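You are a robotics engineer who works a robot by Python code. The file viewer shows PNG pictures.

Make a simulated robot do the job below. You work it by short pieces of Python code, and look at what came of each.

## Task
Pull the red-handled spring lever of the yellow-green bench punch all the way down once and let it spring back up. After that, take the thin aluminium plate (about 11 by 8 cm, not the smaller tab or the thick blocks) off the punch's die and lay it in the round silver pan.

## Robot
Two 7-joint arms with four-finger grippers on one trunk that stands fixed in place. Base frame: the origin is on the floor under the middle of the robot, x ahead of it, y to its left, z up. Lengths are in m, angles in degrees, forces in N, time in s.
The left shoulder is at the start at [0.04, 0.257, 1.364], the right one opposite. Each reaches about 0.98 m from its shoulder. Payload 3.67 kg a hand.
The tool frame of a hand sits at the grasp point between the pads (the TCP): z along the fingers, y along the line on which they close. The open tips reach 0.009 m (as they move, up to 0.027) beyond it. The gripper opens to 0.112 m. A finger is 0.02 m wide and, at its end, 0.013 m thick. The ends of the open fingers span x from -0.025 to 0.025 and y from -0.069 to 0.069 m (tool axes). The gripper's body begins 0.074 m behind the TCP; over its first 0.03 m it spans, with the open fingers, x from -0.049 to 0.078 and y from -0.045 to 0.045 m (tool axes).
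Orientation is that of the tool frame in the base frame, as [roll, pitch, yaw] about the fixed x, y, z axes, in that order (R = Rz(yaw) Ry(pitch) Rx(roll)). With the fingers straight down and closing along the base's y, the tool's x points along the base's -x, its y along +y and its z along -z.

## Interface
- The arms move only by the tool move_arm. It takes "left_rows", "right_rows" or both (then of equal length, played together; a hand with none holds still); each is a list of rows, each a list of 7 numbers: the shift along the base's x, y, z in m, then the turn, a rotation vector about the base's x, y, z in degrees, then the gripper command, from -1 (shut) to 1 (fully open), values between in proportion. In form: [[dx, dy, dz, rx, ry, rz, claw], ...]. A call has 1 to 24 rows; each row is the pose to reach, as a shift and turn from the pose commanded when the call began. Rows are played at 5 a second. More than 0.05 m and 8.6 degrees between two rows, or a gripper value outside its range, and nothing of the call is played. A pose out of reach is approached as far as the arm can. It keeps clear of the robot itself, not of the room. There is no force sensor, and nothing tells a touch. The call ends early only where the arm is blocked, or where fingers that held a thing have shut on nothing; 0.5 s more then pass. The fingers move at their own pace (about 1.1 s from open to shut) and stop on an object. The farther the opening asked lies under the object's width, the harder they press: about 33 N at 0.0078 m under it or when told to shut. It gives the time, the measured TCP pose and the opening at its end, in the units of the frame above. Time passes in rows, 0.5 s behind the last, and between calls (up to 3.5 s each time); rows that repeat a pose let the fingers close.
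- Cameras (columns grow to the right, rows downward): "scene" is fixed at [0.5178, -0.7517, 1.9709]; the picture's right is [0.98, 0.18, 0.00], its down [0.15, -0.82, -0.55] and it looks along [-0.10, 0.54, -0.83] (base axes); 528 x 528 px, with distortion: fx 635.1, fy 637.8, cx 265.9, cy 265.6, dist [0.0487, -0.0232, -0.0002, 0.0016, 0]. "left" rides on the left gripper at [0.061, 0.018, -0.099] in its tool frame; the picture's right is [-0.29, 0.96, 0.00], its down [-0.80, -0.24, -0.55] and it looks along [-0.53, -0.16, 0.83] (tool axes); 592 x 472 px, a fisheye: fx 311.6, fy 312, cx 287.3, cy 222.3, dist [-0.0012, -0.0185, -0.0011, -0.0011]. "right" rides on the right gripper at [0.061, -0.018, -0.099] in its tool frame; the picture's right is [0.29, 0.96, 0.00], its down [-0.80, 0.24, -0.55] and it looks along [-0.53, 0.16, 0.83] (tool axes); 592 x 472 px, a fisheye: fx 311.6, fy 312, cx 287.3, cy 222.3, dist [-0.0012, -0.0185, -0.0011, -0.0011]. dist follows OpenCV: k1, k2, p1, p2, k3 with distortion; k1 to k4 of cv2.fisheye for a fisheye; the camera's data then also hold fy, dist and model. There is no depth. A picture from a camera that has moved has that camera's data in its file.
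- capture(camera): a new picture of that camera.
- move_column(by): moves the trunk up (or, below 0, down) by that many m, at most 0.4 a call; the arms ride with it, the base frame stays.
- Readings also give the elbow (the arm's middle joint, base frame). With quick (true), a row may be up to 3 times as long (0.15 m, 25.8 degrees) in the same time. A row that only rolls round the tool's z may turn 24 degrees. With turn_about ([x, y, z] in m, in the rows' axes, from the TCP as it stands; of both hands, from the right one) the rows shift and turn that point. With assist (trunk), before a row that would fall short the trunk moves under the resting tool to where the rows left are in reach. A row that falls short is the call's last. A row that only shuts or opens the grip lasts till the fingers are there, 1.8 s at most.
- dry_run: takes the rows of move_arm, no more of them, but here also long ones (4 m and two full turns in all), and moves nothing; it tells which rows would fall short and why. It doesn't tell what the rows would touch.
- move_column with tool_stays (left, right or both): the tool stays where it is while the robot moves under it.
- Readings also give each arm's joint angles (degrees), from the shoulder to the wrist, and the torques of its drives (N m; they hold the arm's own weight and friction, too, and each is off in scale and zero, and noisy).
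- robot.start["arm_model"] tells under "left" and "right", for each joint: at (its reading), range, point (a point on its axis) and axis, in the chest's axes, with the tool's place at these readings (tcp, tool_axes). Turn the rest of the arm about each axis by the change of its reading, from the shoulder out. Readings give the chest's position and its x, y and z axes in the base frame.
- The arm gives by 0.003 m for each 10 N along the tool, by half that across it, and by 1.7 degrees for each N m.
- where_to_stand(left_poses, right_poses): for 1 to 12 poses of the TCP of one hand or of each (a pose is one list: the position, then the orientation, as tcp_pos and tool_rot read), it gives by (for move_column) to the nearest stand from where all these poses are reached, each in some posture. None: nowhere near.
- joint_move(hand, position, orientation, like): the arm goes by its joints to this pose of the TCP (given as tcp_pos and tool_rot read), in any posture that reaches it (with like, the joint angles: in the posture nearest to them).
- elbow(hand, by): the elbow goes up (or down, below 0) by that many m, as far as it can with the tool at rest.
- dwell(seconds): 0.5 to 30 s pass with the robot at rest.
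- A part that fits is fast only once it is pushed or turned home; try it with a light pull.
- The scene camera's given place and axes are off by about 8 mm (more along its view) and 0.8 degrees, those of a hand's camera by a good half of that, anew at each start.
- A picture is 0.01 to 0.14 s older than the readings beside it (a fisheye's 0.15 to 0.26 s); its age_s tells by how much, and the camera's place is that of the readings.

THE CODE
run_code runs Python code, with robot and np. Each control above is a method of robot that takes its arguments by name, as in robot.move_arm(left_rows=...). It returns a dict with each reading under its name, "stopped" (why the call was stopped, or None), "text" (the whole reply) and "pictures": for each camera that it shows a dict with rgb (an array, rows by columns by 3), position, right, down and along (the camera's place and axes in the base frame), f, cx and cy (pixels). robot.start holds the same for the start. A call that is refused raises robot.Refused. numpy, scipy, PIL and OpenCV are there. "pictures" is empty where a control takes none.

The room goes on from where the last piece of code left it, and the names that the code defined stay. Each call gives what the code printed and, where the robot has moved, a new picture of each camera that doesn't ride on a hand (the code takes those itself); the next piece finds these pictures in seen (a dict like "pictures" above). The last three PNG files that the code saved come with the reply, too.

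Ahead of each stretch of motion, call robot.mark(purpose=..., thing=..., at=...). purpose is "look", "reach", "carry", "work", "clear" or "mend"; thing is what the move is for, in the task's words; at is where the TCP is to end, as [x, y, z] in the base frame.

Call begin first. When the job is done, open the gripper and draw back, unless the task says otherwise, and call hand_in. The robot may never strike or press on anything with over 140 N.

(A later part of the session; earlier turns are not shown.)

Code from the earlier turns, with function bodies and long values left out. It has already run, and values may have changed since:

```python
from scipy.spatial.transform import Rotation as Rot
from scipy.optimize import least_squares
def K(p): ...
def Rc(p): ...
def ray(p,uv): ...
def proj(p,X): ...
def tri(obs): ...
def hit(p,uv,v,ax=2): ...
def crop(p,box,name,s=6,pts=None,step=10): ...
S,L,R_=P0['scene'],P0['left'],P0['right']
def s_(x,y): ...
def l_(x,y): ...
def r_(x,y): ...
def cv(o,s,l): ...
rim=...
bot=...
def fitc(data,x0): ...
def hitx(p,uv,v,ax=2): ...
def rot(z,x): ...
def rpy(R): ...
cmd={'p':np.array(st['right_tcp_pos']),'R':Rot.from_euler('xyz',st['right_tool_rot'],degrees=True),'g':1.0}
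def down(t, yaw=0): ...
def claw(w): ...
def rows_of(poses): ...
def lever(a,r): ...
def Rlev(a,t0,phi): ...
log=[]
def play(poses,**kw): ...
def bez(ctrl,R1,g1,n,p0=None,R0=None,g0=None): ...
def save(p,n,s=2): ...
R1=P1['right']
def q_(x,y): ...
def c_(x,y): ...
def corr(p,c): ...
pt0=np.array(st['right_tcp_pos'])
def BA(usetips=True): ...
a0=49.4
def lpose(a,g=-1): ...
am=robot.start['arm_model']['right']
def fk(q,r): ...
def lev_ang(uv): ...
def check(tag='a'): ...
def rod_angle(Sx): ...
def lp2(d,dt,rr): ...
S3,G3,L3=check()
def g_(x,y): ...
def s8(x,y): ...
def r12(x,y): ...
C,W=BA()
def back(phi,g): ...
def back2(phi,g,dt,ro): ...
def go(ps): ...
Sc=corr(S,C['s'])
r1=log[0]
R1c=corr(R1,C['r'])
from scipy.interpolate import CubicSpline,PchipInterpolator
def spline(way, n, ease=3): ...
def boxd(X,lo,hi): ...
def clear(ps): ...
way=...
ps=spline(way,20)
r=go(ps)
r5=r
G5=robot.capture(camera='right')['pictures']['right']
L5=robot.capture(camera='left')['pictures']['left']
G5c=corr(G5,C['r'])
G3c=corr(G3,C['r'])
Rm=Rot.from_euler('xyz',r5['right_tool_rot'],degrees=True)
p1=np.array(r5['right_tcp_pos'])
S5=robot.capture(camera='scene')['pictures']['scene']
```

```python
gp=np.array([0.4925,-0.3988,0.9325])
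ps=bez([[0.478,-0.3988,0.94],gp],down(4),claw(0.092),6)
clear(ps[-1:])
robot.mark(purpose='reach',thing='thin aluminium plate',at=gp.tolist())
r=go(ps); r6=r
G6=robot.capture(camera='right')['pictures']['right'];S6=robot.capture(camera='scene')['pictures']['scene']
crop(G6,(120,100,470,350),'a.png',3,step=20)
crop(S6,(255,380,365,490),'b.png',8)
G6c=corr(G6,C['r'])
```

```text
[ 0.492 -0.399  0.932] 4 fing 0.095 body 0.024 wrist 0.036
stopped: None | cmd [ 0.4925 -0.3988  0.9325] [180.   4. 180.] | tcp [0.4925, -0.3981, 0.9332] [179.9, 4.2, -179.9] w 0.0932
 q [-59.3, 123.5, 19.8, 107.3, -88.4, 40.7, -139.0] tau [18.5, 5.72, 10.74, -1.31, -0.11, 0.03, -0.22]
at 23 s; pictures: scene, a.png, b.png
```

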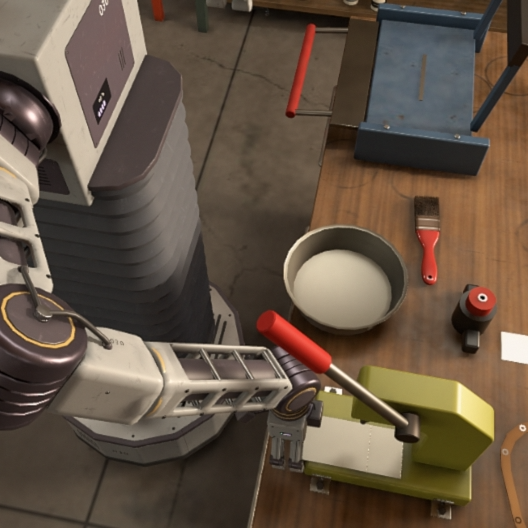

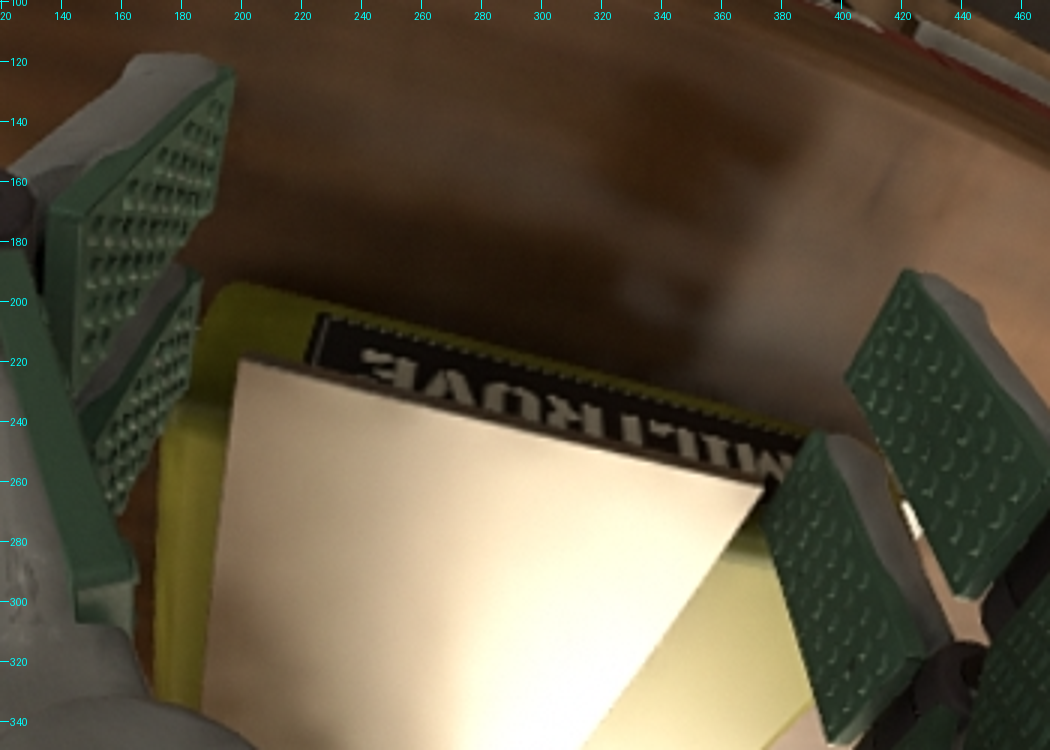

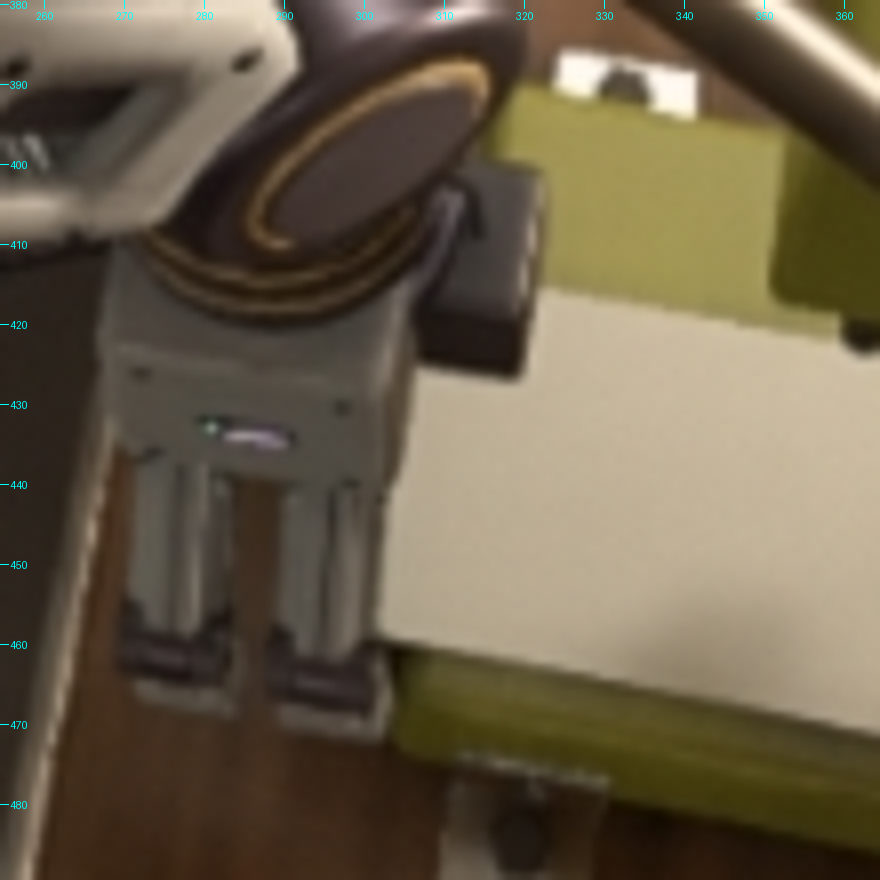

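```python
def h_(x,y): return (120+x/3-.5,100+y/3-.5)
Rm=Rot.from_euler('xyz',r6['right_tool_rot'],degrees=True);p1=np.array(r6['right_tcp_pos'])
for z in (.919,.921,.923):
    a,b=hitx(G6c,h_(239,360),z),hitx(G6c,h_(765,487),z); print(z,a.round(4),b.round(4),np.linalg.norm(a-b),Rm.inv().apply([a-p1,b-p1]).round(4))
print(tri([(G6c,h_(239,360)),(G5c,(207.3,214.2)),(G3c,g_(271,216)),(Sc,s8(96,666))]),tri([(G6c,h_(765,487)),(G5c,(343.7,247.7)),(G3c,g_(757,372)),(Sc,s8(153,297))]))
for uv,y in [(h_(759,520),.0466),(h_(814,433),.0466),(h_(843,378),.0466),(h_(904,268),.0466)]:
    o,d=ray(G6c,uv);o=Rm.inv().apply(o-p1);d=Rm.inv().apply(d);print((o+d*(y-o[1])/d[1]).round(4))
```

```text
0.919 [ 0.509  -0.4401  0.919 ] [ 0.5097 -0.3582  0.919 ] 0.08195719056867988 [[-0.0153 -0.0421  0.0153]
 [-0.0162  0.0399  0.0155]]
0.921 [ 0.5073 -0.4398  0.921 ] [ 0.508  -0.3595  0.921 ] 0.0803381947762983 [[-0.0138 -0.0418  0.0132]
 [-0.0146  0.0386  0.0134]]
0.923 [ 0.5056 -0.4395  0.923 ] [ 0.5063 -0.3608  0.923 ] 0.07871919898391673 [[-0.0122 -0.0414  0.0111]
 [-0.0131  0.0373  0.0113]]
(array([ 0.5058, -0.439 ,  0.9226]), [0.0005, 0.0004, 0.0007, 0.0002]) (array([ 0.5059, -0.3598,  0.9227]), [0.001, 0.0007, 0.001, 0.001])
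[-0.0285  0.0466  0.0225]
[-0.0082  0.0466  0.0217]
[0.0025 0.0466 0.0223]
[0.023  0.0466 0.022 ]
at 23 s; pictures: none, as the robot has not moved
```

```python
gp=np.array([0.4925,-0.3995,0.934])
r=go([(gp,down(4),claw(0.084)),(gp,down(4),claw(0.073))]); r7=r
G7=robot.capture(camera='right')['pictures']['right']
crop(G7,(120,100,470,400),'a.png',3,step=20)
assert 0.0752<r['right_gripper_width']<0.083
robot.mark(purpose='carry',thing='thin aluminium plate',at=[0.495,-0.083,0.905])
r=go(bez([gp+[-.004,0,.016],[0.468,-0.392,0.962]],down(4),claw(0.073),6)); r8=r
G8=robot.capture(camera='right')['pictures']['right'];S8=robot.capture(camera='scene')['pictures']['scene']
crop(G8,(120,100,470,400),'b.png',3,step=20)
crop(S8,(235,370,435,500),'c.png',5)
```

```text
stopped: None | cmd [ 0.4925 -0.3995  0.934 ] [180.   4. 180.] | tcp [0.4914, -0.3981, 0.933] [179.9, 4.1, 180.0] w 0.0803
 q [-59.1, 123.3, 19.9, 107.4, -88.0, 40.9, -139.4] tau [18.19, 5.84, 11.37, -2.1, -0.1, -0.06, -0.18]
stopped: None | cmd [ 0.468 -0.392  0.962] [180.   4. 180.] | tcp [0.4662, -0.3919, 0.9619] [179.8, 3.9, 180.0] w 0.0803
 q [-50.9, 119.5, 15.8, 114.2, -90.7, 44.6, -137.2] tau [17.69, 7.79, 11.75, -1.39, -0.22, -0.14, -0.21]
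at 26 s; pictures: scene, a.png, b.png, c.png
```

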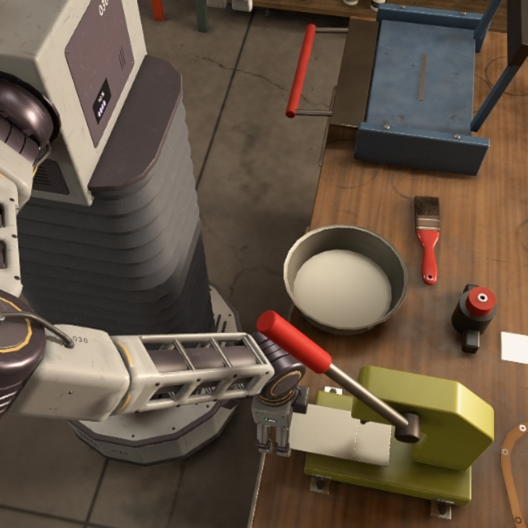

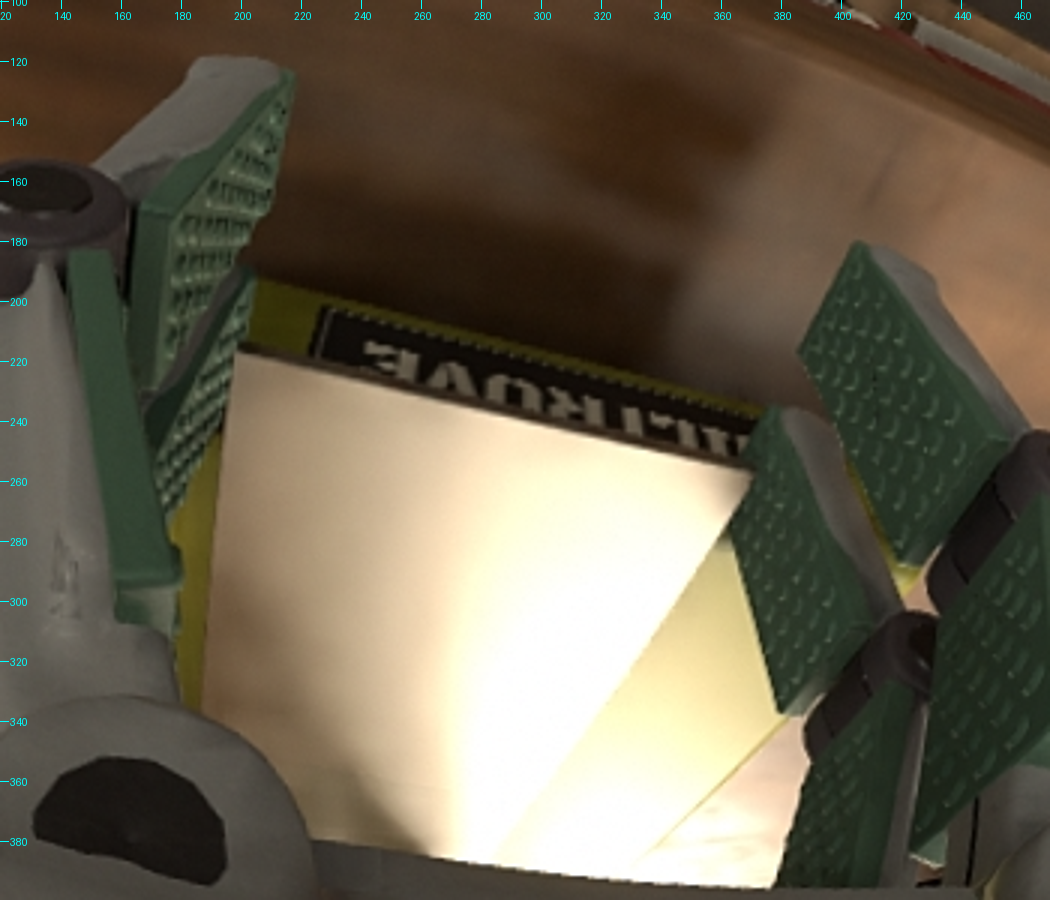

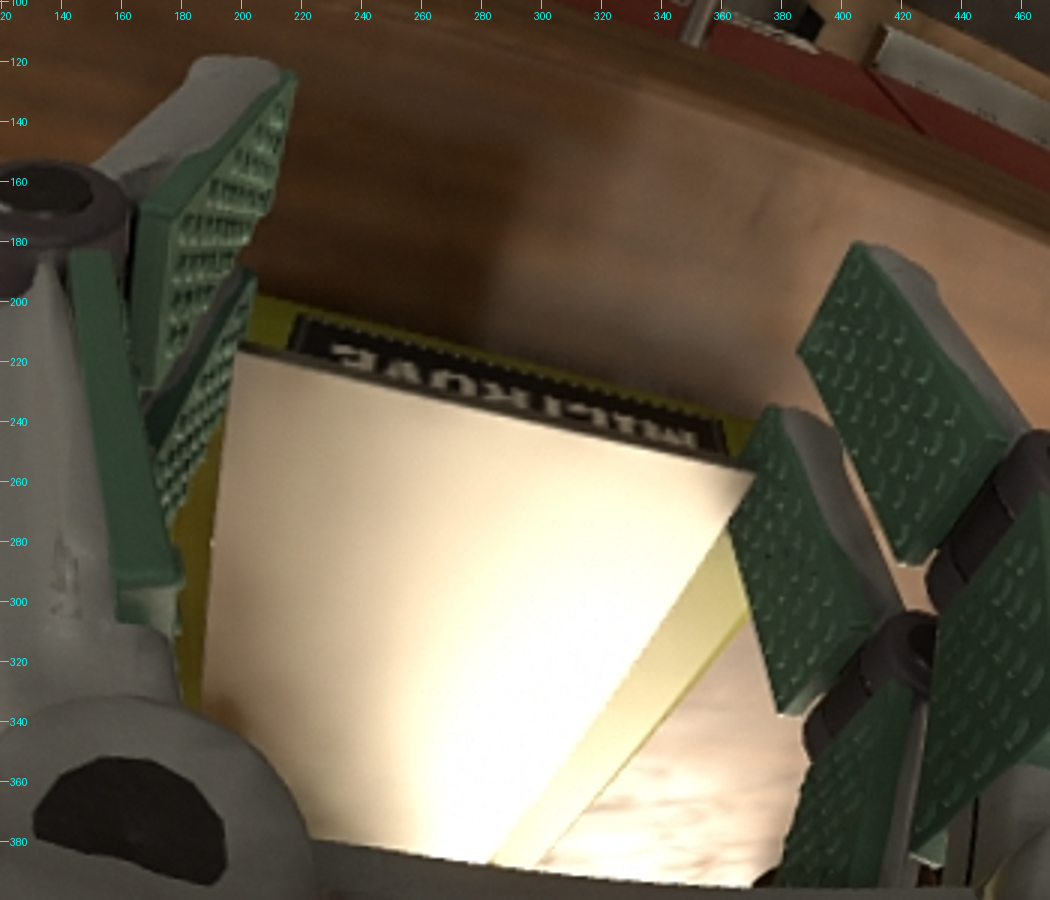

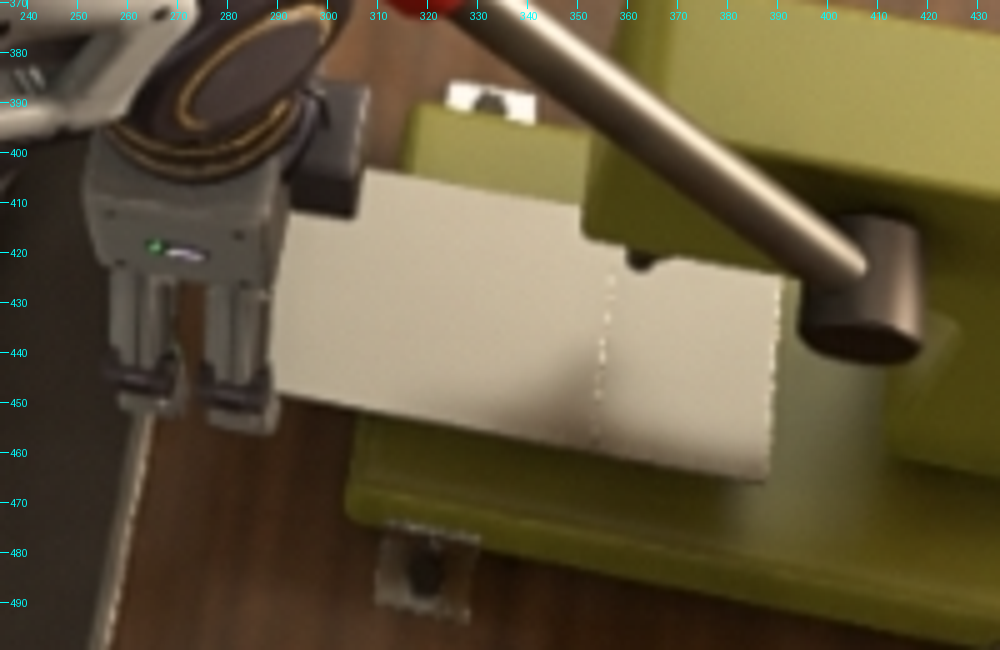

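```python
sp=np.array([0.4425,-0.385,0.9328])
robot.mark(purpose='carry',thing='thin aluminium plate',at=sp.tolist())
r=go(bez([[0.444,-0.385,0.955],sp],down(4),claw(0.073),6)); r9=r
G9=robot.capture(camera='right')['pictures']['right'];S9=robot.capture(camera='scene')['pictures']['scene']
crop(G9,(120,100,470,400),'b.png',3,step=20)
crop(S9,(215,370,415,500),'c.png',5)
```

```text
stopped: None | cmd [ 0.4425 -0.385   0.9328] [180.   4. 180.] | tcp [0.4429, -0.3853, 0.9334] [179.8, 4.4, -179.8] w 0.0803
 q [-53.8, 119.8, 13.9, 116.5, -97.4, 40.7, -131.0] tau [16.58, 6.75, 10.13, -0.53, 0.04, 0.1, -0.24]
at 27 s; pictures: scene, b.png, c.png
```

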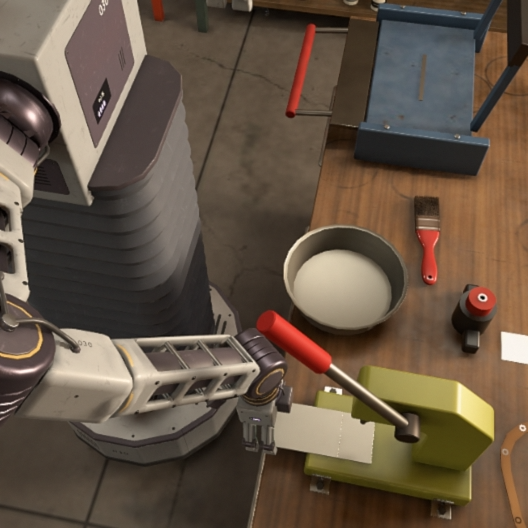

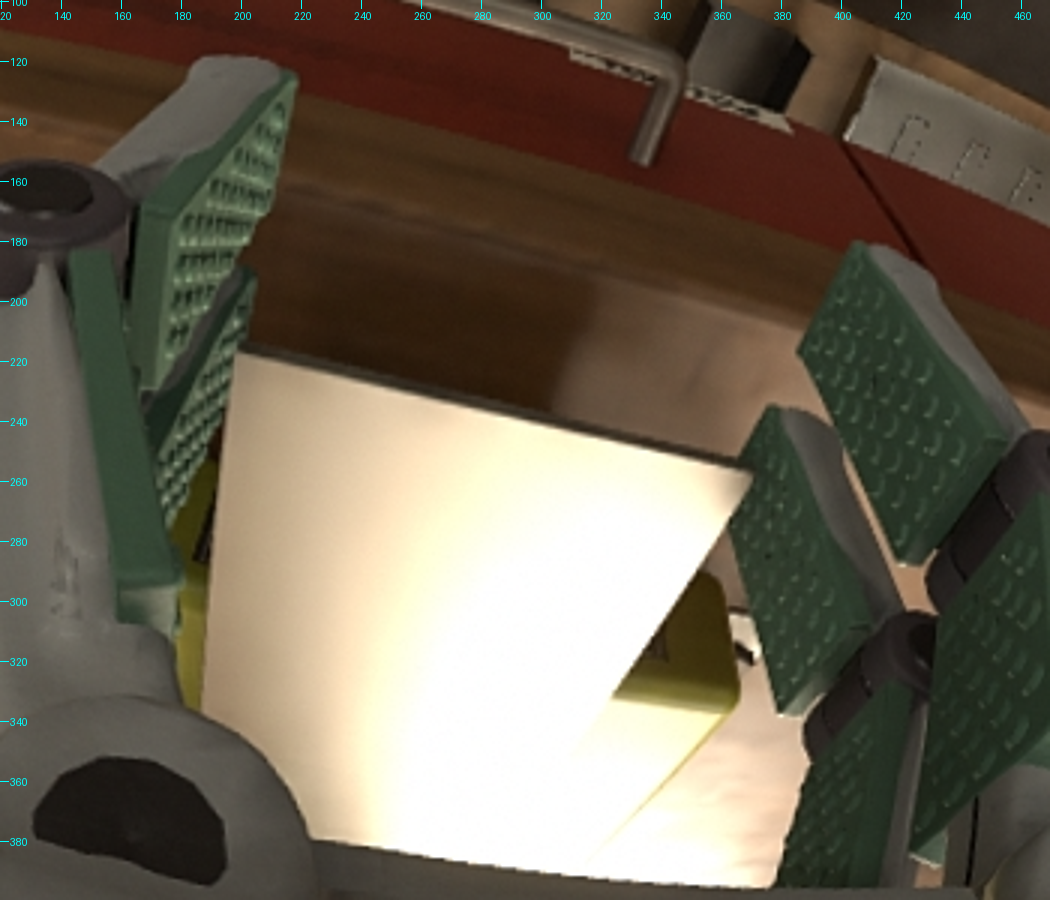

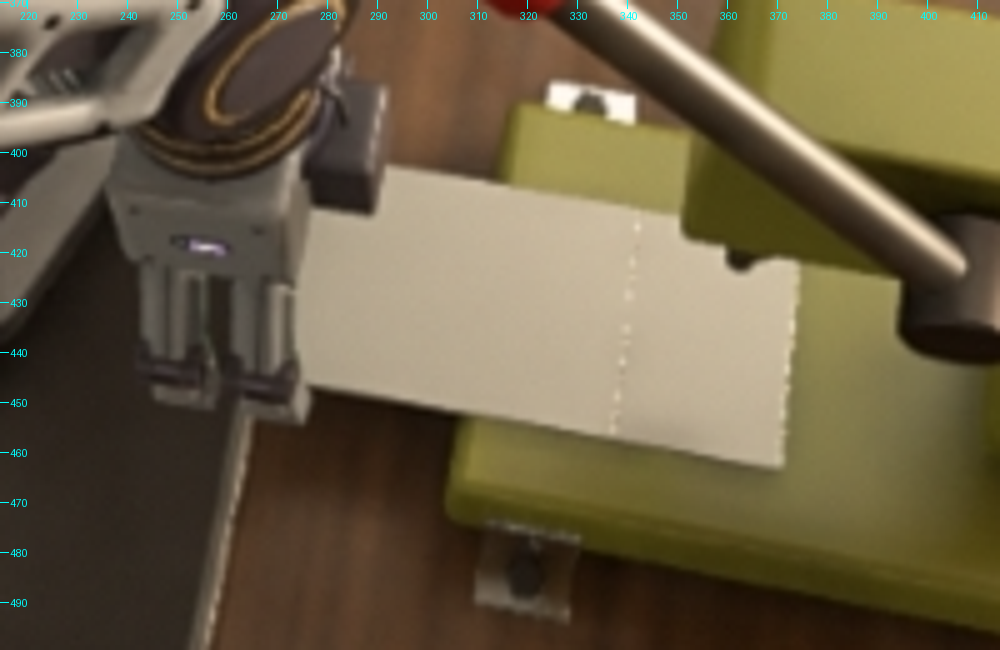

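```python
gp2=np.array([0.4935,-0.385,0.9365])
robot.mark(purpose='reach',thing='thin aluminium plate',at=gp2.tolist())
g=claw(0.091)
ps=[(sp,down(4),g)]+bez([gp2],down(0.5),g,6,g0=g)
clear(ps[-1:])
r=go(ps); r10=r
G10=robot.capture(camera='right')['pictures']['right'];S10=robot.capture(camera='scene')['pictures']['scene']
crop(G10,(120,50,470,400),'b.png',3,step=20)
crop(S10,(215,370,415,500),'c.png',5)
```

```text
[ 0.494 -0.385  0.936] 1 fing 0.091 body 0.016 wrist 0.022
stopped: None | cmd [ 0.4935 -0.385   0.9365] [180.    0.5 180. ] | tcp [0.4929, -0.3844, 0.9378] [-179.9, 0.7, -179.9] w 0.0913
 q [-59.3, 128.2, 19.5, 106.1, -81.2, 41.9, -141.2] tau [19.08, 5.11, 10.47, -2.33, -0.18, -0.09, -0.12]
at 29 s; pictures: scene, b.png, c.png
```

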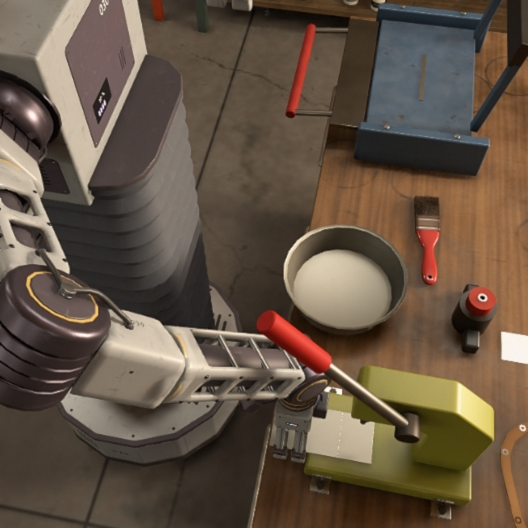

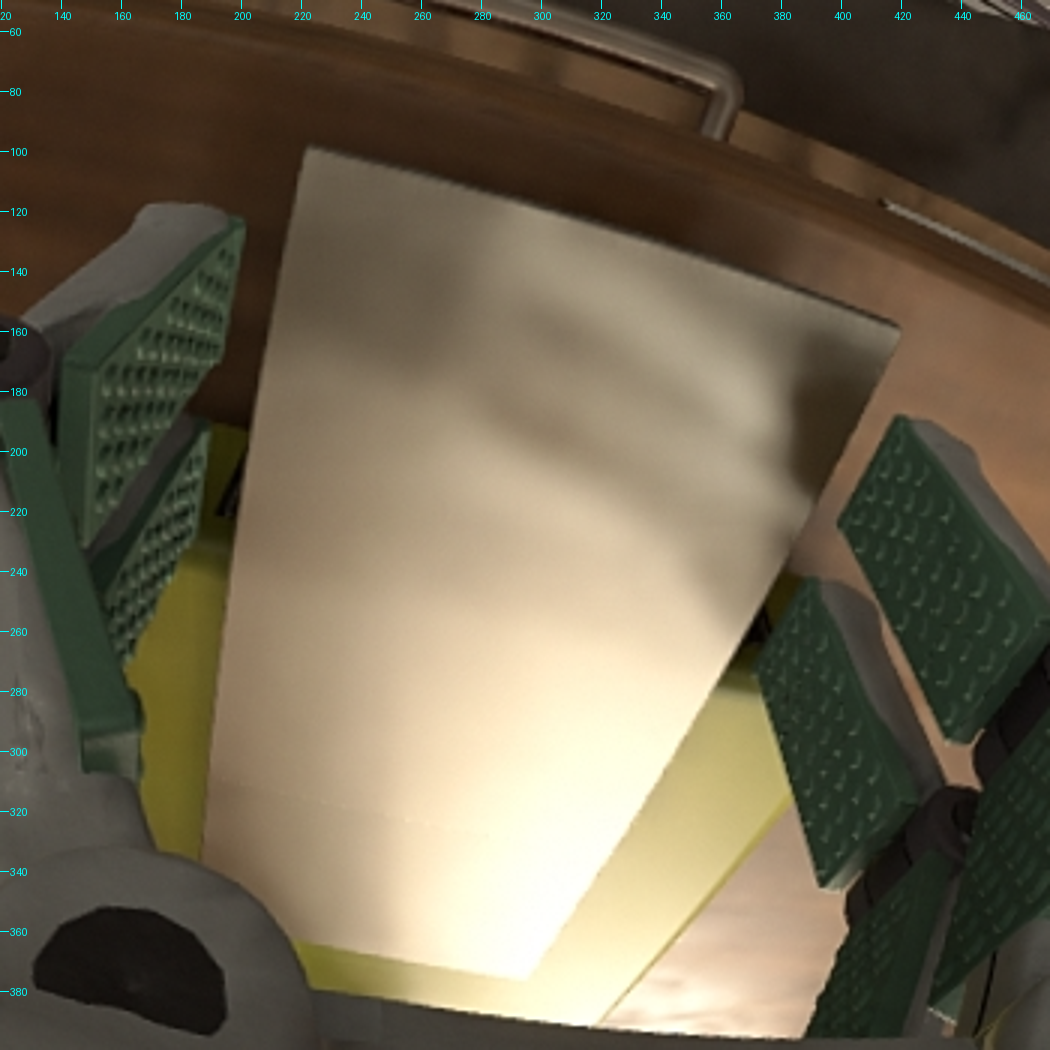

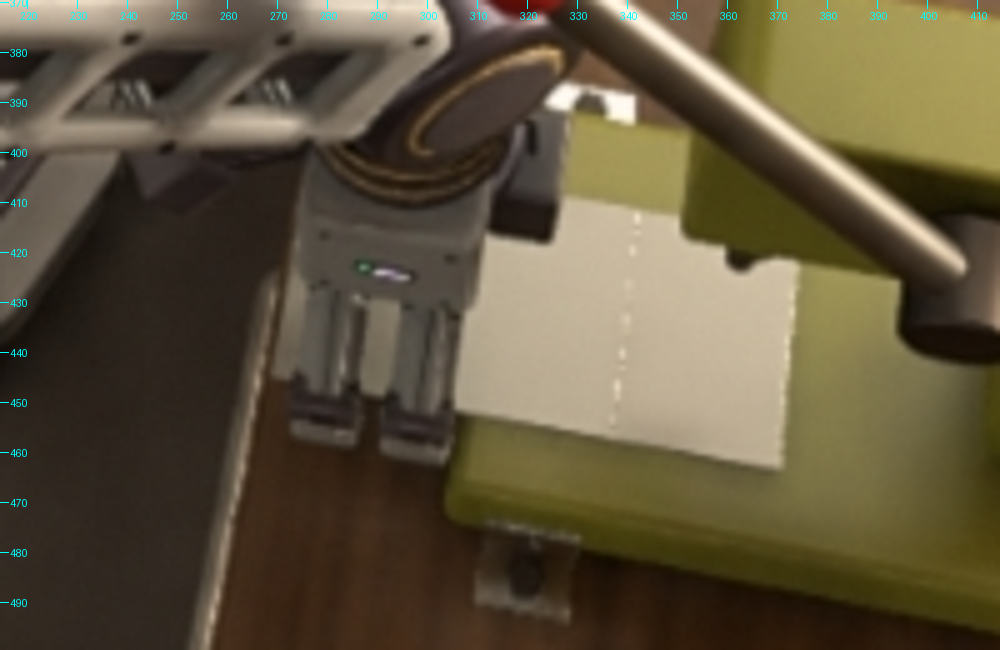

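```python
cc=lambda d:[(corr(p,C[p['cam']]),l) for p,l in d]
rimf,e1=fitc(cc(rim),[.56,-.1,.95,.11]);botf,e2=fitc(cc(bot),[.56,-.1,.89,.1]);print(rimf,e1,botf,e2)
gp2=np.array([0.4935,-0.385,0.9355])
r=go([(gp2,down(.5),claw(0.084)),(gp2,down(.5),claw(0.073))]); r11=r
G11=robot.capture(camera='right')['pictures']['right']
assert 0.0752<r['right_gripper_width']<0.083
tx,ty=rimf[0]-0.0495,rimf[1]
way=[[*gp2,.5,.073],[.486,-.378,.955,.5,.073],[.478,-.32,.978,.5,.073],[.48,-.24,1.0,.5,.073],[.487,-.14,1.0,.5,.073],[tx,ty,.985,.5,.073]]
robot.mark(purpose='carry',thing='thin aluminium plate',at=[float(tx),float(ty),0.907])
r=go(spline(way,15,4)); r12=r
G12=robot.capture(camera='right')['pictures']['right'];S12=robot.capture(camera='scene')['pictures']['scene'];L12=robot.capture(camera='left')['pictures']['left']
th=np.radians(np.arange(0,360,10))
circ=lambda f:np.c_[f[0]+f[3]*np.cos(th),f[1]+f[3]*np.sin(th),f[2]+0*th]
crop(G12,(0,0,592,472),'a.png',2,pts=proj(corr(G12,C['r']),np.r_[circ(rimf),circ(botf)]),step=50)
crop(S12,(240,190,520,528),'b.png',3,step=20)
crop(L12,(140,40,400,310),'c.png',4,step=20)
```

```text
[ 0.5406 -0.0823  0.9467  0.1151] 0.0010956819244718552 [ 0.5415 -0.0813  0.8855  0.0981] 0.000749312340280321
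stopped: None | cmd [ 0.4935 -0.385   0.9355] [180.    0.5 180. ] | tcp [0.492, -0.3836, 0.9368] [-180.0, 0.7, -179.9] w 0.0805
 q [-59.5, 128.1, 19.6, 106.0, -81.1, 41.8, -141.4] tau [18.0, 5.21, 10.23, -2.24, -0.04, 0.05, -0.22]
Traceback (most recent call last):
  File "code32", line 11, in <module>
    r=go(spline(way,15,4)); r12=r
  File "code23", line 4, in go
    assert t.startswith('every row'),t
           ~~~~~~~~~~~~^^^^^^^^^^^^^
AssertionError: right hand would fall short: row 12, 13, 14, 15 (row 12: joint 1, 2 at its end (1 is at the shoulder); short by 0.028 m and 0.0 degrees; another posture of the arm reaches the last pose; with assist the robot looks for a place from which the rows are in reach)
at 30 s; pictures: scene
```

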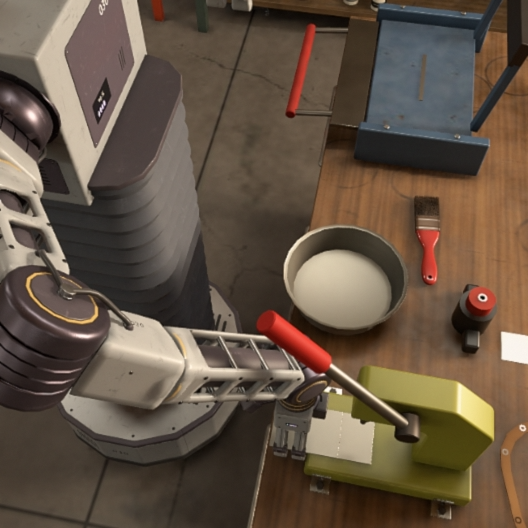

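```python
print(r['right_elbow'])
rng=np.array(am['range']);TA=np.array(am['tool_axes']).T
def fk2(q,r):
    Rr=np.eye(3)
    for i in range(7):
        a=np.array(am['axis'][i]);a/=np.linalg.norm(a);Rr=Rr@Rot.from_rotvec(a*(q[i]-am['at'][i]),degrees=True).as_matrix()
    P,A,t=fk(q,r); return P,t,Rot.from_matrix(np.array(r['chest axes']).T@Rr@TA)
def ik(p,Rt,ez,q0,dz=0):
    def f(q):
        P,t,Rq=fk2(q,r); return np.r_[t+[0,0,dz]-p,.3*(Rq*Rt.inv()).as_rotvec(),.3*(P[3][2]+dz-ez)]
    s=least_squares(f,q0); return s.x,np.linalg.norm(s.fun),fk2(s.x,r)[0][3]
q0=np.array(r['right_joint angles']); print(fk2(q0,r)[1],rpy(fk2(q0,r)[2]))
for p in ([.4935,-.385,.936],[.48,-.24,1.0],[tx,ty,.985],[tx,ty,.908]):
    q=q0.copy();print(p)
    for ez in (1.36,1.32,1.28,1.24,1.2,1.16,1.12,1.08):
        q,e,E=ik(np.array(p),down(.5),ez,q); print('  ',ez,q.round(0),round(e,4),E.round(3),'OK' if ((q>rng[:,0])&(q<rng[:,1])).all() else '')
```

```text
[0.2496, -0.5264, 1.4533]
[ 0.48877053 -0.382856    0.93838385] [-179.96108381    0.80296496 -179.94663497]
[0.4935, -0.385, 0.936]
   1.36 [ -84.  112.   54.  105.  -96.   60. -142.] 0.0 [ 0.2   -0.571  1.36 ] 
   1.32 [-105.  109.   79.  105. -102.   67. -143.] 0.0 [ 0.18  -0.578  1.32 ] 
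   1.28 [-128.  109.  106.  105. -108.   73. -145.] 0.0 [ 0.162 -0.577  1.28 ] 
   1.24 [-147.  113.  128.  105. -113.   79. -147.] 0.0 [ 0.146 -0.57   1.24 ] 
   1.2 [-159.  119.  144.  105. -119.   86. -151.] 0.0 [ 0.132 -0.556  1.2  ] 
   1.16 [-167.  126.  156.  105. -125.   92. -154.] 0.0 [ 0.119 -0.534  1.16 ] 
   1.12 [-171.  134.  166.  105. -133.   98. -160.] 0.0 [ 0.11  -0.503  1.12 ] 
   1.08 [-174.  145.  174.  105. -143.  104. -167.] 0.0 [ 0.105 -0.457  1.08 ] 
[0.48, -0.24, 1.0]
   1.36 [ -87.  122.   67.  115.  -98.   70. -122.] 0.0 [ 0.251 -0.54   1.36 ] 
   1.32 [-101.  120.   82.  115. -103.   76. -123.] 0.0 [ 0.238 -0.546  1.32 ] 
   1.28 [-116.  120.   99.  115. -108.   83. -125.] 0.0 [ 0.225 -0.546  1.28 ] 
   1.24 [-129.  122.  114.  115. -113.   89. -127.] 0.0 [ 0.212 -0.539  1.24 ] 
   1.2 [-141.  126.  128.  115. -118.   95. -130.] 0.0 [ 0.199 -0.527  1.2  ] 
   1.16 [-150.  131.  139.  115. -124.  101. -134.] 0.0 [ 0.185 -0.506  1.16 ] 
   1.12 [-158.  139.  149.  115. -131.  107. -139.] 0.0 [ 0.171 -0.477  1.12 ] 
   1.08 [-163.  148.  158.  115. -141.  114. -146.] 0.0 [ 0.156 -0.433  1.08 ] 
[np.float64(0.4911), np.float64(-0.0823), 0.985]
   1.36 [ -88.  147.   66.  106.  -95.   68. -107.] 0.0 [ 0.351 -0.426  1.36 ] 
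   1.32 [ -97.  144.   76.  106. -101.   74. -108.] 0.0 [ 0.341 -0.437  1.32 ] 
   1.28 [-106.  143.   86.  106. -106.   80. -109.] 0.0 [ 0.329 -0.442  1.28 ] 
   1.24 [-115.  143.   96.  106. -112.   87. -112.] 0.0 [ 0.315 -0.442  1.24 ] 
   1.2 [-124.  145.  107.  106. -118.   93. -114.] 0.0 [ 0.298 -0.435  1.2  ] 
   1.16 [-133.  148.  117.  106. -125.   99. -118.] 0.0 [ 0.279 -0.42   1.16 ] 
   1.12 [-142.  152.  127.  106. -133.  105. -123.] 0.0 [ 0.255 -0.396  1.12 ] 
   1.08 [-151.  160.  138.  106. -144.  112. -131.] 0.0 [ 0.226 -0.357  1.08 ] 
[np.float64(0.4911), np.float64(-0.0823), 0.908]
   1.36 [ -87.  154.   54.  100.  -94.   55. -106.] 0.0 [ 0.369 -0.387  1.36 ] 
   1.32 [ -95.  150.   64.  100. -101.   62. -107.] 0.0 [ 0.356 -0.409  1.32 ] 
   1.28 [-104.  147.   74.  100. -107.   69. -109.] 0.0 [ 0.341 -0.423  1.28 ] 
   1.24 [-113.  145.   85.  100. -113.   76. -111.] 0.0 [ 0.323 -0.43   1.24 ] 
   1.2 [-123.  145.   96.  100. -119.   82. -114.] 0.0 [ 0.302 -0.43   1.2  ] 
   1.16 [-132.  147.  108.  100. -126.   88. -118.] 0.0 [ 0.278 -0.421  1.16 ] 
   1.12 [-142.  151.  119.  100. -134.   94. -123.] 0.0 [ 0.25  -0.404  1.12 ] 
   1.08 [-152.  157.  131.  100. -144.  100. -131.] 0.0 [ 0.217 -0.372  1.08 ]
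at 30 s; pictures: none, as the robot has not moved
```

```python
def ik3(p,Rt,q3,q0,dz=0):
    def f(q):
        P,t,Rq=fk2(q,r); return np.r_[t+[0.003,0,dz]-p,.3*(Rq*Rt.inv()).as_rotvec(),.003*(q[2]-q3)]
    s=least_squares(f,q0); return s.x,np.linalg.norm(s.fun),fk2(s.x,r)[0][3]+[0,0,dz]
for dz in (0,-.1,-.2,-.3):
  for p in ([tx,ty,.985],[tx,ty,.908]):
    q=q0.copy();print(dz,p[2])
    for q3 in (0,20,40,60,80,100):
        q,e,E=ik3(np.array(p),down(.5),q3,q,dz); print('  ',q.round(0),round(e,4),E.round(3),'OK' if ((q>rng[:,0])&(q<rng[:,1])).all() else '')
print(robot.where_to_stand(right_poses=[[float(tx),float(ty),z,180,.5,180] for z in (.985,.908)])['text'])
```

```text
0 0.985
   [ -45.  220.    0.  106.   56.   33. -200.] 0.0 [ 0.254 -0.029  1.529] 
   [ -52.  186.   20.  106.  -29.   25. -136.] 0.0 [ 0.333 -0.207  1.555] 
   [ -66.  162.   40.  106.  -74.   45. -109.] 0.0 [ 0.361 -0.348  1.48 ] 
   [ -83.  149.   60.  106.  -92.   63. -106.] 0.0 [ 0.355 -0.415  1.387] 
   [-100.  143.   80.  106. -103.   77. -108.] 0.0 [ 0.336 -0.441  1.303] 
   [-118.  143.  100.  106. -114.   89. -112.] 0.0 [ 0.308 -0.441  1.225] 
0 0.908
   [ -59.  214.   -0.  100.   47.   23. -195.] 0.0 [ 0.307 -0.06   1.487] 
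   [ -64.  185.   20.  100.  -46.   22. -123.] 0.0 [ 0.368 -0.215  1.489] 
   [ -77.  163.   40.  100.  -83.   43. -105.] 0.0 [ 0.38  -0.339  1.418] 
   [ -92.  151.   60.  100.  -99.   60. -106.] 0.0 [ 0.361 -0.403  1.334] 
   [-109.  146.   80.  100. -111.   73. -110.] 0.0 [ 0.33  -0.429  1.257] 
   [-126.  146.  100.  100. -122.   84. -115.] 0.0 [ 0.293 -0.429  1.186] 
-0.1 0.985
   [ -29.  227.    0.  111.   59.   48. -200.] 0.0 [ 1.860e-01 -1.000e-03  1.459e+00] 
   [ -36.  188.   20.  111.  -11.   33. -150.] 0.0 [ 0.271 -0.198  1.524] 
   [ -52.  161.   40.  111.  -61.   49. -116.] 0.0 [ 0.323 -0.353  1.453] 
   [ -70.  147.   60.  111.  -80.   67. -108.] 0.0 [ 0.338 -0.423  1.357] 
   [ -88.  142.   80.  111.  -92.   81. -107.] 0.0 [ 0.337 -0.449  1.268] 
   [-106.  142.  100.  111. -103.   94. -109.] 0.0 [ 0.326 -0.449  1.184] 
-0.1 0.908
   [ -41.  222.   -0.  108.   57.   36. -200.] 0.0 [ 0.238 -0.021  1.438] 
   [ -48.  187.   20.  108.  -24.   26. -140.] 0.0 [ 0.32  -0.204  1.473] 
   [ -63.  161.   40.  108.  -72.   46. -110.] 0.0 [ 0.354 -0.349  1.398] 
   [ -80.  148.   60.  108.  -89.   64. -106.] 0.0 [ 0.352 -0.418  1.303] 
   [ -98.  143.   80.  108. -101.   78. -108.] 0.0 [ 0.337 -0.444  1.218] 
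   [-116.  143.  100.  108. -112.   90. -111.] 0.0 [ 0.313 -0.444  1.138] 
-0.2 0.985
   [ -16.  227.    0.  111.   54.   60. -198.] 0.0 [1.370e-01 1.000e-03 1.385e+00] 
   [ -23.  188.   20.  111.   -2.   44. -157.] 0.0 [ 0.206 -0.197  1.469] 
   [ -39.  161.   40.  111.  -47.   56. -124.] 0.0 [ 0.273 -0.353  1.411] 
   [ -57.  147.   60.  111.  -67.   71. -113.] 0.0 [ 0.309 -0.424  1.32 ] 
   [ -75.  142.   80.  111.  -80.   85. -109.] 0.0 [ 0.328 -0.45   1.234] 
   [ -94.  142.  100.  111.  -90.   98. -108.] 0.0 [ 0.336 -0.45   1.149] 
-0.2 0.908
   [ -25.  227.    0.  111.   58.   51. -200.] 0.0 [0.173 0.002 1.365] 
   [ -33.  188.   20.  111.   -8.   35. -152.] 0.0 [ 0.256 -0.196  1.437] 
   [ -49.  161.   40.  111.  -58.   51. -118.] 0.0 [ 0.312 -0.353  1.368] 
   [ -66.  147.   60.  111.  -77.   68. -109.] 0.0 [ 0.332 -0.424  1.272] 
   [ -85.  142.   80.  111.  -89.   82. -108.] 0.0 [ 0.336 -0.45   1.183] 
   [-104.  142.  100.  111. -100.   95. -109.] 0.0 [ 0.329 -0.45   1.099] 
-0.3 0.985
   [  -7.  221.   -0.  107.   44.   70. -192.] 0.0 [ 0.106 -0.024  1.321] 
   [ -14.  187.   20.  107.    1.   57. -160.] 0.0 [ 0.154 -0.205  1.394] 
   [ -28.  161.   40.  107.  -35.   65. -132.] 0.0 [ 0.224 -0.349  1.351] 
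   [ -45.  148.   60.  107.  -55.   78. -118.] 0.0 [ 0.275 -0.417  1.273] 
   [ -63.  143.   80.  107.  -68.   90. -112.] 0.0 [ 0.311 -0.443  1.194] OK
   [ -81.  143.  100.  107.  -79.  102. -108.] 0.0 [ 0.336 -0.443  1.115] 
-0.3 0.908
   [ -13.  226.   -0.  111.   52.   63. -197.] 0.0 [ 0.129 -0.003  1.293] 
   [ -21.  188.   20.  111.   -1.   47. -158.] 0.0 [ 0.193 -0.198  1.377] 
   [ -36.  161.   40.  111.  -44.   58. -126.] 0.0 [ 0.261 -0.352  1.322] 
   [ -54.  147.   60.  111.  -64.   73. -114.] 0.0 [ 0.302 -0.423  1.233] 
   [ -72.  142.   80.  111.  -77.   86. -109.] 0.0 [ 0.325 -0.449  1.148] 
   [ -91.  142.  100.  111.  -88.   99. -108.] 0.0 [ 0.337 -0.449  1.065] 
by: 0.0
at 30 s; pictures: scene
```

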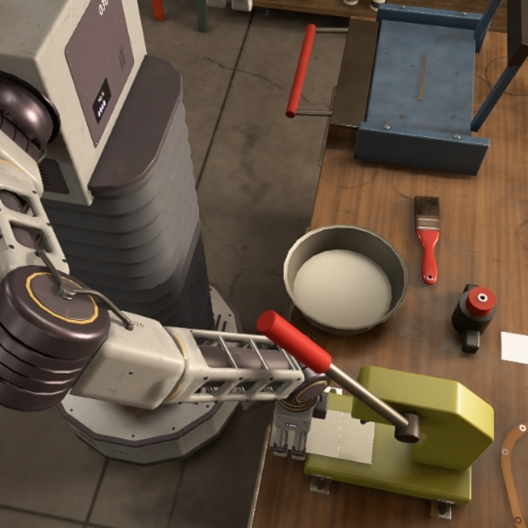

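```python
g=claw(.073)
for via in ([.36,-.40,.98],[.33,-.42,.98],[.30,-.40,.98],[.31,-.45,1.0],[.27,-.42,1.0],[.33,-.5,1.0]):
    ps=[(np.array(p),down(.5),g) for p in ([.48,-.385,.955],via,[.42,-.2,1.0],[tx,ty,.985],[tx,ty,.908])]
    print(via,robot.dry_run(right_rows=rows_of(ps))['text'][:130])
def selfmotion(p,q):
    # follow the null space downward
    q,e,E=ik3(np.array(p),down(.5),12,q); out=[(q.copy(),E)]; prev=None
    for i in range(150):
        P,A,t=fk(q,r);J=np.array([np.r_[np.cross(a,t-pp),a] for a,pp in zip(A,P)]).T
        n=np.linalg.svd(J)[2][-1]
        if prev is None: n*= -np.sign(fk(q+n,r)[0][3][2]-P[3][2])
        else: n*=np.sign(n@prev)
        prev=n;q=q+2*n
        P,t,Rq=fk2(q,r);q=q+np.degrees(np.linalg.pinv(J,1e-3)@np.r_[np.array(p)-[.003,0,0]-t,(down(.5)*Rq.inv()).as_rotvec()])
        out.append((q.copy(),P[3]))
        if not((q>rng[:,0])&(q<rng[:,1])).all(): break
    return out
for via in ([.36,-.40,.98],[.33,-.42,.98],[.30,-.40,.98],[.30,-.43,.98],[.31,-.45,1.0],[.27,-.42,1.0],[.33,-.5,1.0]):
    o=selfmotion(via,q0);print(via,len(o),o[0][0].round(),o[0][1].round(2),'->',o[-1][0].round(),o[-1][1].round(2),'minq1',min(x[0][0] for x in o).round())
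```

```text
[0.36, -0.4, 0.98] right hand would fall short: row 4, 5 (row 4: joint 1, 2 at its end (1 is at the shoulder); short by 0.069 m and 0.0 degrees; anot
[0.33, -0.42, 0.98] right hand would fall short: row 4, 5 (row 4: joint 1, 2 at its end (1 is at the shoulder); short by 0.069 m and 0.0 degrees; anot
[0.3, -0.4, 0.98] right hand would fall short: row 4, 5 (row 4: joint 1, 2 at its end (1 is at the shoulder); short by 0.069 m and 0.0 degrees; anot
[0.31, -0.45, 1.0] right hand would fall short: row 4, 5 (row 4: joint 1, 2 at its end (1 is at the shoulder); short by 0.068 m and 0.0 degrees; anot
[0.27, -0.42, 1.0] every row is in reach
[0.33, -0.5, 1.0] right hand would fall short: row 4, 5 (row 4: joint 1, 2 at its end (1 is at the shoulder); short by 0.069 m and 0.0 degrees; anot
[0.36, -0.4, 0.98] 25 [ -27.   59.   12.  129. -123.   94. -153.] [-0.01 -0.56  1.19] -> [ -17.   29.   16.  129. -145.  113. -172.] [-0.02 -0.43  1.06] minq1 -27.0
[0.33, -0.42, 0.98] 13 [ -29.   48.   17.  131. -130.  101. -160.] [-0.04 -0.52  1.15] -> [ -25.   32.   21.  132. -140.  110. -172.] [-0.06 -0.45  1.09] minq1 -32.0
[0.3, -0.4, 0.98] 9 [ -32.   39.   18.  137. -137.  105. -162.] [-0.07 -0.49  1.12] -> [ -30.   28.   22.  138. -143.  110. -172.] [-0.09 -0.43  1.09] minq1 -35.0
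[0.3, -0.43, 0.98] 4 [ -32.   39.   21.  134. -137.  105. -166.] [-0.07 -0.48  1.12] -> [ -34.   33.   26.  135. -137.  106. -172.] [-0.09 -0.46  1.11] minq1 -35.0
[0.31, -0.45, 1.0] 2 [ -28.   38.   23.  132. -135.  110. -169.] [-0.06 -0.48  1.11] -> [ -31.   35.   30.  134. -134.  109. -174.] [-0.06 -0.48  1.11] minq1 -31.0
[0.27, -0.42, 1.0] 2 [ -32.   27.   23.  141. -145.  114. -173.] [-0.09 -0.43  1.09] -> [ -34.   24.   30.  142. -142.  113. -178.] [-0.09 -0.42  1.08] minq1 -34.0
[0.33, -0.5, 1.0] 2 [ -26.   45.   25.  123. -130.  107. -172.] [-0.04 -0.51  1.13] -> [ -31.   40.   33.  126. -130.  106. -177.] [-0.04 -0.51  1.13] minq1 -31.0
at 30 s; pictures: scene
```

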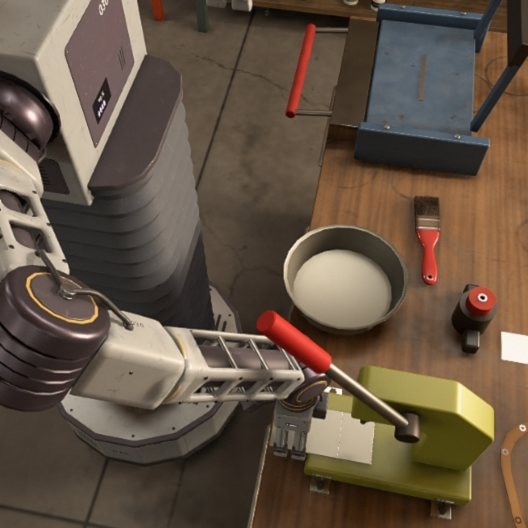

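```python
def track(p,q):
    for i in range(60):
        P,A,t=fk(q,r);J=np.array([np.r_[np.cross(a,t-pp),a] for a,pp in zip(A,P)]).T
        _,t,Rq=fk2(q,r);e=np.array(p)-[.003,0,0]-t;e*=min(1,.01/(np.linalg.norm(e)+1e-9))
        q=q+np.degrees(np.linalg.pinv(J,1e-3)@np.r_[e,(down(.5)*Rq.inv()).as_rotvec()])
    return q
def selfmotion(p,q):
    q=track(p,q); out=[(q.copy(),fk(q,r)[0][3])]; prev=None
    for i in range(150):
        P,A,t=fk(q,r);J=np.array([np.r_[np.cross(a,t-pp),a] for a,pp in zip(A,P)]).T
        n=np.linalg.svd(J)[2][-1]
        if prev is None: n*= -np.sign(fk(q+n,r)[0][3][2]-P[3][2])
        else: n*=np.sign(n@prev)
        prev=n;q=q+2*n
        P,t,Rq=fk2(q,r);q=q+np.degrees(np.linalg.pinv(J,1e-3)@np.r_[np.array(p)-[.003,0,0]-t,(down(.5)*Rq.inv()).as_rotvec()])
        out.append((q.copy(),P[3]))
        if not((q>rng[:,0])&(q<rng[:,1])).all(): break
    return out
for via in ([.45,-.385,.965],[.43,-.385,.965],[.41,-.385,.97],[.39,-.385,.98],[.38,-.36,.98],[.37,-.385,.98],[.38,-.3,.99]):
    o=selfmotion(via,q0);print(via)
    for q,E in o[::max(1,len(o)//6)]: print('    ',q.round(),E.round(2))
```

```text
[0.45, -0.385, 0.965]
     [ -49.  123.   13.  115.  -86.   44. -138.] [ 0.21 -0.55  1.47]
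     [ -51.  120.   16.  115.  -88.   47. -138.] [ 0.2  -0.56  1.45]
     [ -53.  117.   19.  115.  -90.   50. -138.] [ 0.19 -0.57  1.44]
     [ -55.  114.   23.  115.  -92.   53. -138.] [ 0.18 -0.57  1.43]
     [ -58.  112.   27.  115.  -94.   55. -138.] [ 0.18 -0.58  1.42]
     [ -61.  110.   31.  115.  -95.   57. -139.] [ 0.17 -0.58  1.4 ]
     [ -64.  108.   35.  115.  -96.   59. -139.] [ 0.17 -0.58  1.39]
[0.43, -0.385, 0.965]
     [ -46.  121.    9.  118.  -89.   44. -136.] [ 0.2  -0.55  1.47]
     [ -48.  117.   13.  118.  -92.   48. -136.] [ 0.18 -0.57  1.45]
     [ -51.  113.   18.  118.  -94.   52. -137.] [ 0.17 -0.58  1.43]
     [ -54.  109.   23.  118.  -96.   55. -137.] [ 0.16 -0.58  1.41]
     [ -58.  107.   28.  118.  -98.   58. -137.] [ 0.15 -0.59  1.4 ]
     [ -63.  104.   34.  118.  -99.   60. -138.] [ 0.15 -0.59  1.39]
[0.41, -0.385, 0.97]
     [ -41.  119.    5.  122.  -91.   45. -135.] [ 0.18 -0.56  1.47]
     [ -43.  114.    8.  122.  -94.   49. -135.] [ 0.17 -0.57  1.45]
     [ -45.  110.   12.  122.  -96.   53. -136.] [ 0.15 -0.58  1.43]
     [ -48.  106.   17.  122.  -99.   57. -136.] [ 0.14 -0.59  1.41]
     [ -52.  103.   22.  122. -100.   60. -137.] [ 0.13 -0.6   1.4 ]
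     [ -57.  101.   28.  122. -101.   62. -137.] [ 0.13 -0.6   1.38]
     [ -62.  100.   34.  122. -102.   63. -138.] [ 0.12 -0.6   1.38]
     [ -67.   99.   40.  122. -103.   64. -138.] [ 0.12 -0.6   1.37]
[0.39, -0.385, 0.98]
     [ -35.  117.   -0.  126.  -93.   46. -134.] [ 0.16 -0.57  1.48]
     [ -35.  110.    3.  126.  -97.   53. -135.] [ 0.14 -0.59  1.44]
     [ -38.  102.    8.  126. -101.   60. -136.] [ 0.11 -0.6   1.41]
     [ -44.   98.   16.  126. -103.   64. -137.] [ 0.1  -0.6   1.38]
     [ -51.   95.   25.  126. -104.   66. -138.] [ 0.09 -0.61  1.37]
     [ -59.   94.   33.  126. -105.   67. -138.] [ 0.09 -0.61  1.36]
[0.38, -0.36, 0.98]
     [ -37.  120.    2.  129.  -95.   45. -128.] [ 0.17 -0.56  1.48]
     [ -38.  113.    5.  129.  -98.   51. -129.] [ 0.15 -0.58  1.45]
     [ -40.  107.    9.  129. -101.   56. -130.] [ 0.14 -0.59  1.43]
     [ -44.  102.   15.  129. -103.   61. -131.] [ 0.12 -0.6   1.4 ]
     [ -50.   99.   22.  129. -105.   64. -132.] [ 0.11 -0.6   1.38]
     [ -56.   97.   29.  129. -106.   66. -133.] [ 0.11 -0.6   1.37]
     [ -63.   96.   36.  129. -106.   67. -133.] [ 0.1  -0.6   1.36]
[0.37, -0.385, 0.98]
     [ -30.  117.   -6.  129.  -95.   45. -133.] [ 0.15 -0.57  1.48]
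     [ -18.   93.   -9.  129. -106.   66. -137.] [ 0.08 -0.61  1.37]
     [   9.   91.  -35.  129. -107.   69. -138.] [ 0.07 -0.61  1.35]
     [  36.   91.  -62.  129. -107.   69. -138.] [ 0.07 -0.61  1.35]
     [  63.   91.  -89.  129. -108.   69. -138.] [ 0.07 -0.61  1.35]
     [  89.   91. -116.  129. -108.   69. -138.] [ 0.07 -0.61  1.35]
     [ 116.   91. -143.  129. -108.   70. -138.] [ 0.07 -0.61  1.35]
[0.38, -0.3, 0.99]
     [ -44.  128.   12.  132.  -95.   44. -117.] [ 0.22 -0.53  1.5 ]
     [ -46.  123.   15.  132.  -97.   49. -118.] [ 0.2  -0.55  1.48]
     [ -49.  118.   19.  132.  -99.   53. -119.] [ 0.19 -0.56  1.46]
     [ -52.  114.   23.  132. -101.   57. -120.] [ 0.18 -0.57  1.44]
     [ -56.  111.   28.  132. -102.   60. -120.] [ 0.17 -0.58  1.42]
     [ -61.  108.   33.  132. -104.   62. -121.] [ 0.17 -0.58  1.4 ]
     [ -66.  106.   39.  132. -105.   65. -122.] [ 0.16 -0.59  1.39]
at 30 s; pictures: none, as the robot has not moved
```

```python
def carry(vx,vy,vz):
    return [[*gp2,.5,.073],[.478,-.385,.954,.5,.073],[.40,(-.385*2+vy)/3,(.954+vz)/2,.5,.073],[vx+.02,vy,vz,.5,.073],[vx,vy+.015,vz+.003,.5,.073],[vx+.02,vy+.07,max(vz,1.0),.5,.073],[.42,-.18,1.005,.5,.073],[tx,ty,.985,.5,.073]]
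for vz in (.98,1.0,1.03):
  for vy in (-.39,-.42,-.45):
    res=[]
    for vx in (.33,.31,.29,.27,.25):
        ps=spline(carry(vx,vy,vz),23,4)+[(np.array([tx,ty,.908]),down(.5),g)]
        res.append(robot.dry_run(right_rows=rows_of(ps))['text'].startswith('every'))
    print(vz,vy,res)
```

```text
0.98 -0.39 [True, False, False, False, False]
0.98 -0.42 [False, True, True, False, False]
0.98 -0.45 [False, True, True, True, False]
1.0 -0.39 [True, True, True, False, False]
1.0 -0.42 [True, True, True, True, False]
1.0 -0.45 [False, True, False, True, False]
1.03 -0.39 [False, False, False, False, False]
1.03 -0.42 [False, False, False, False, False]
1.03 -0.45 [False, False, False, True, False]
at 30 s; pictures: scene
```

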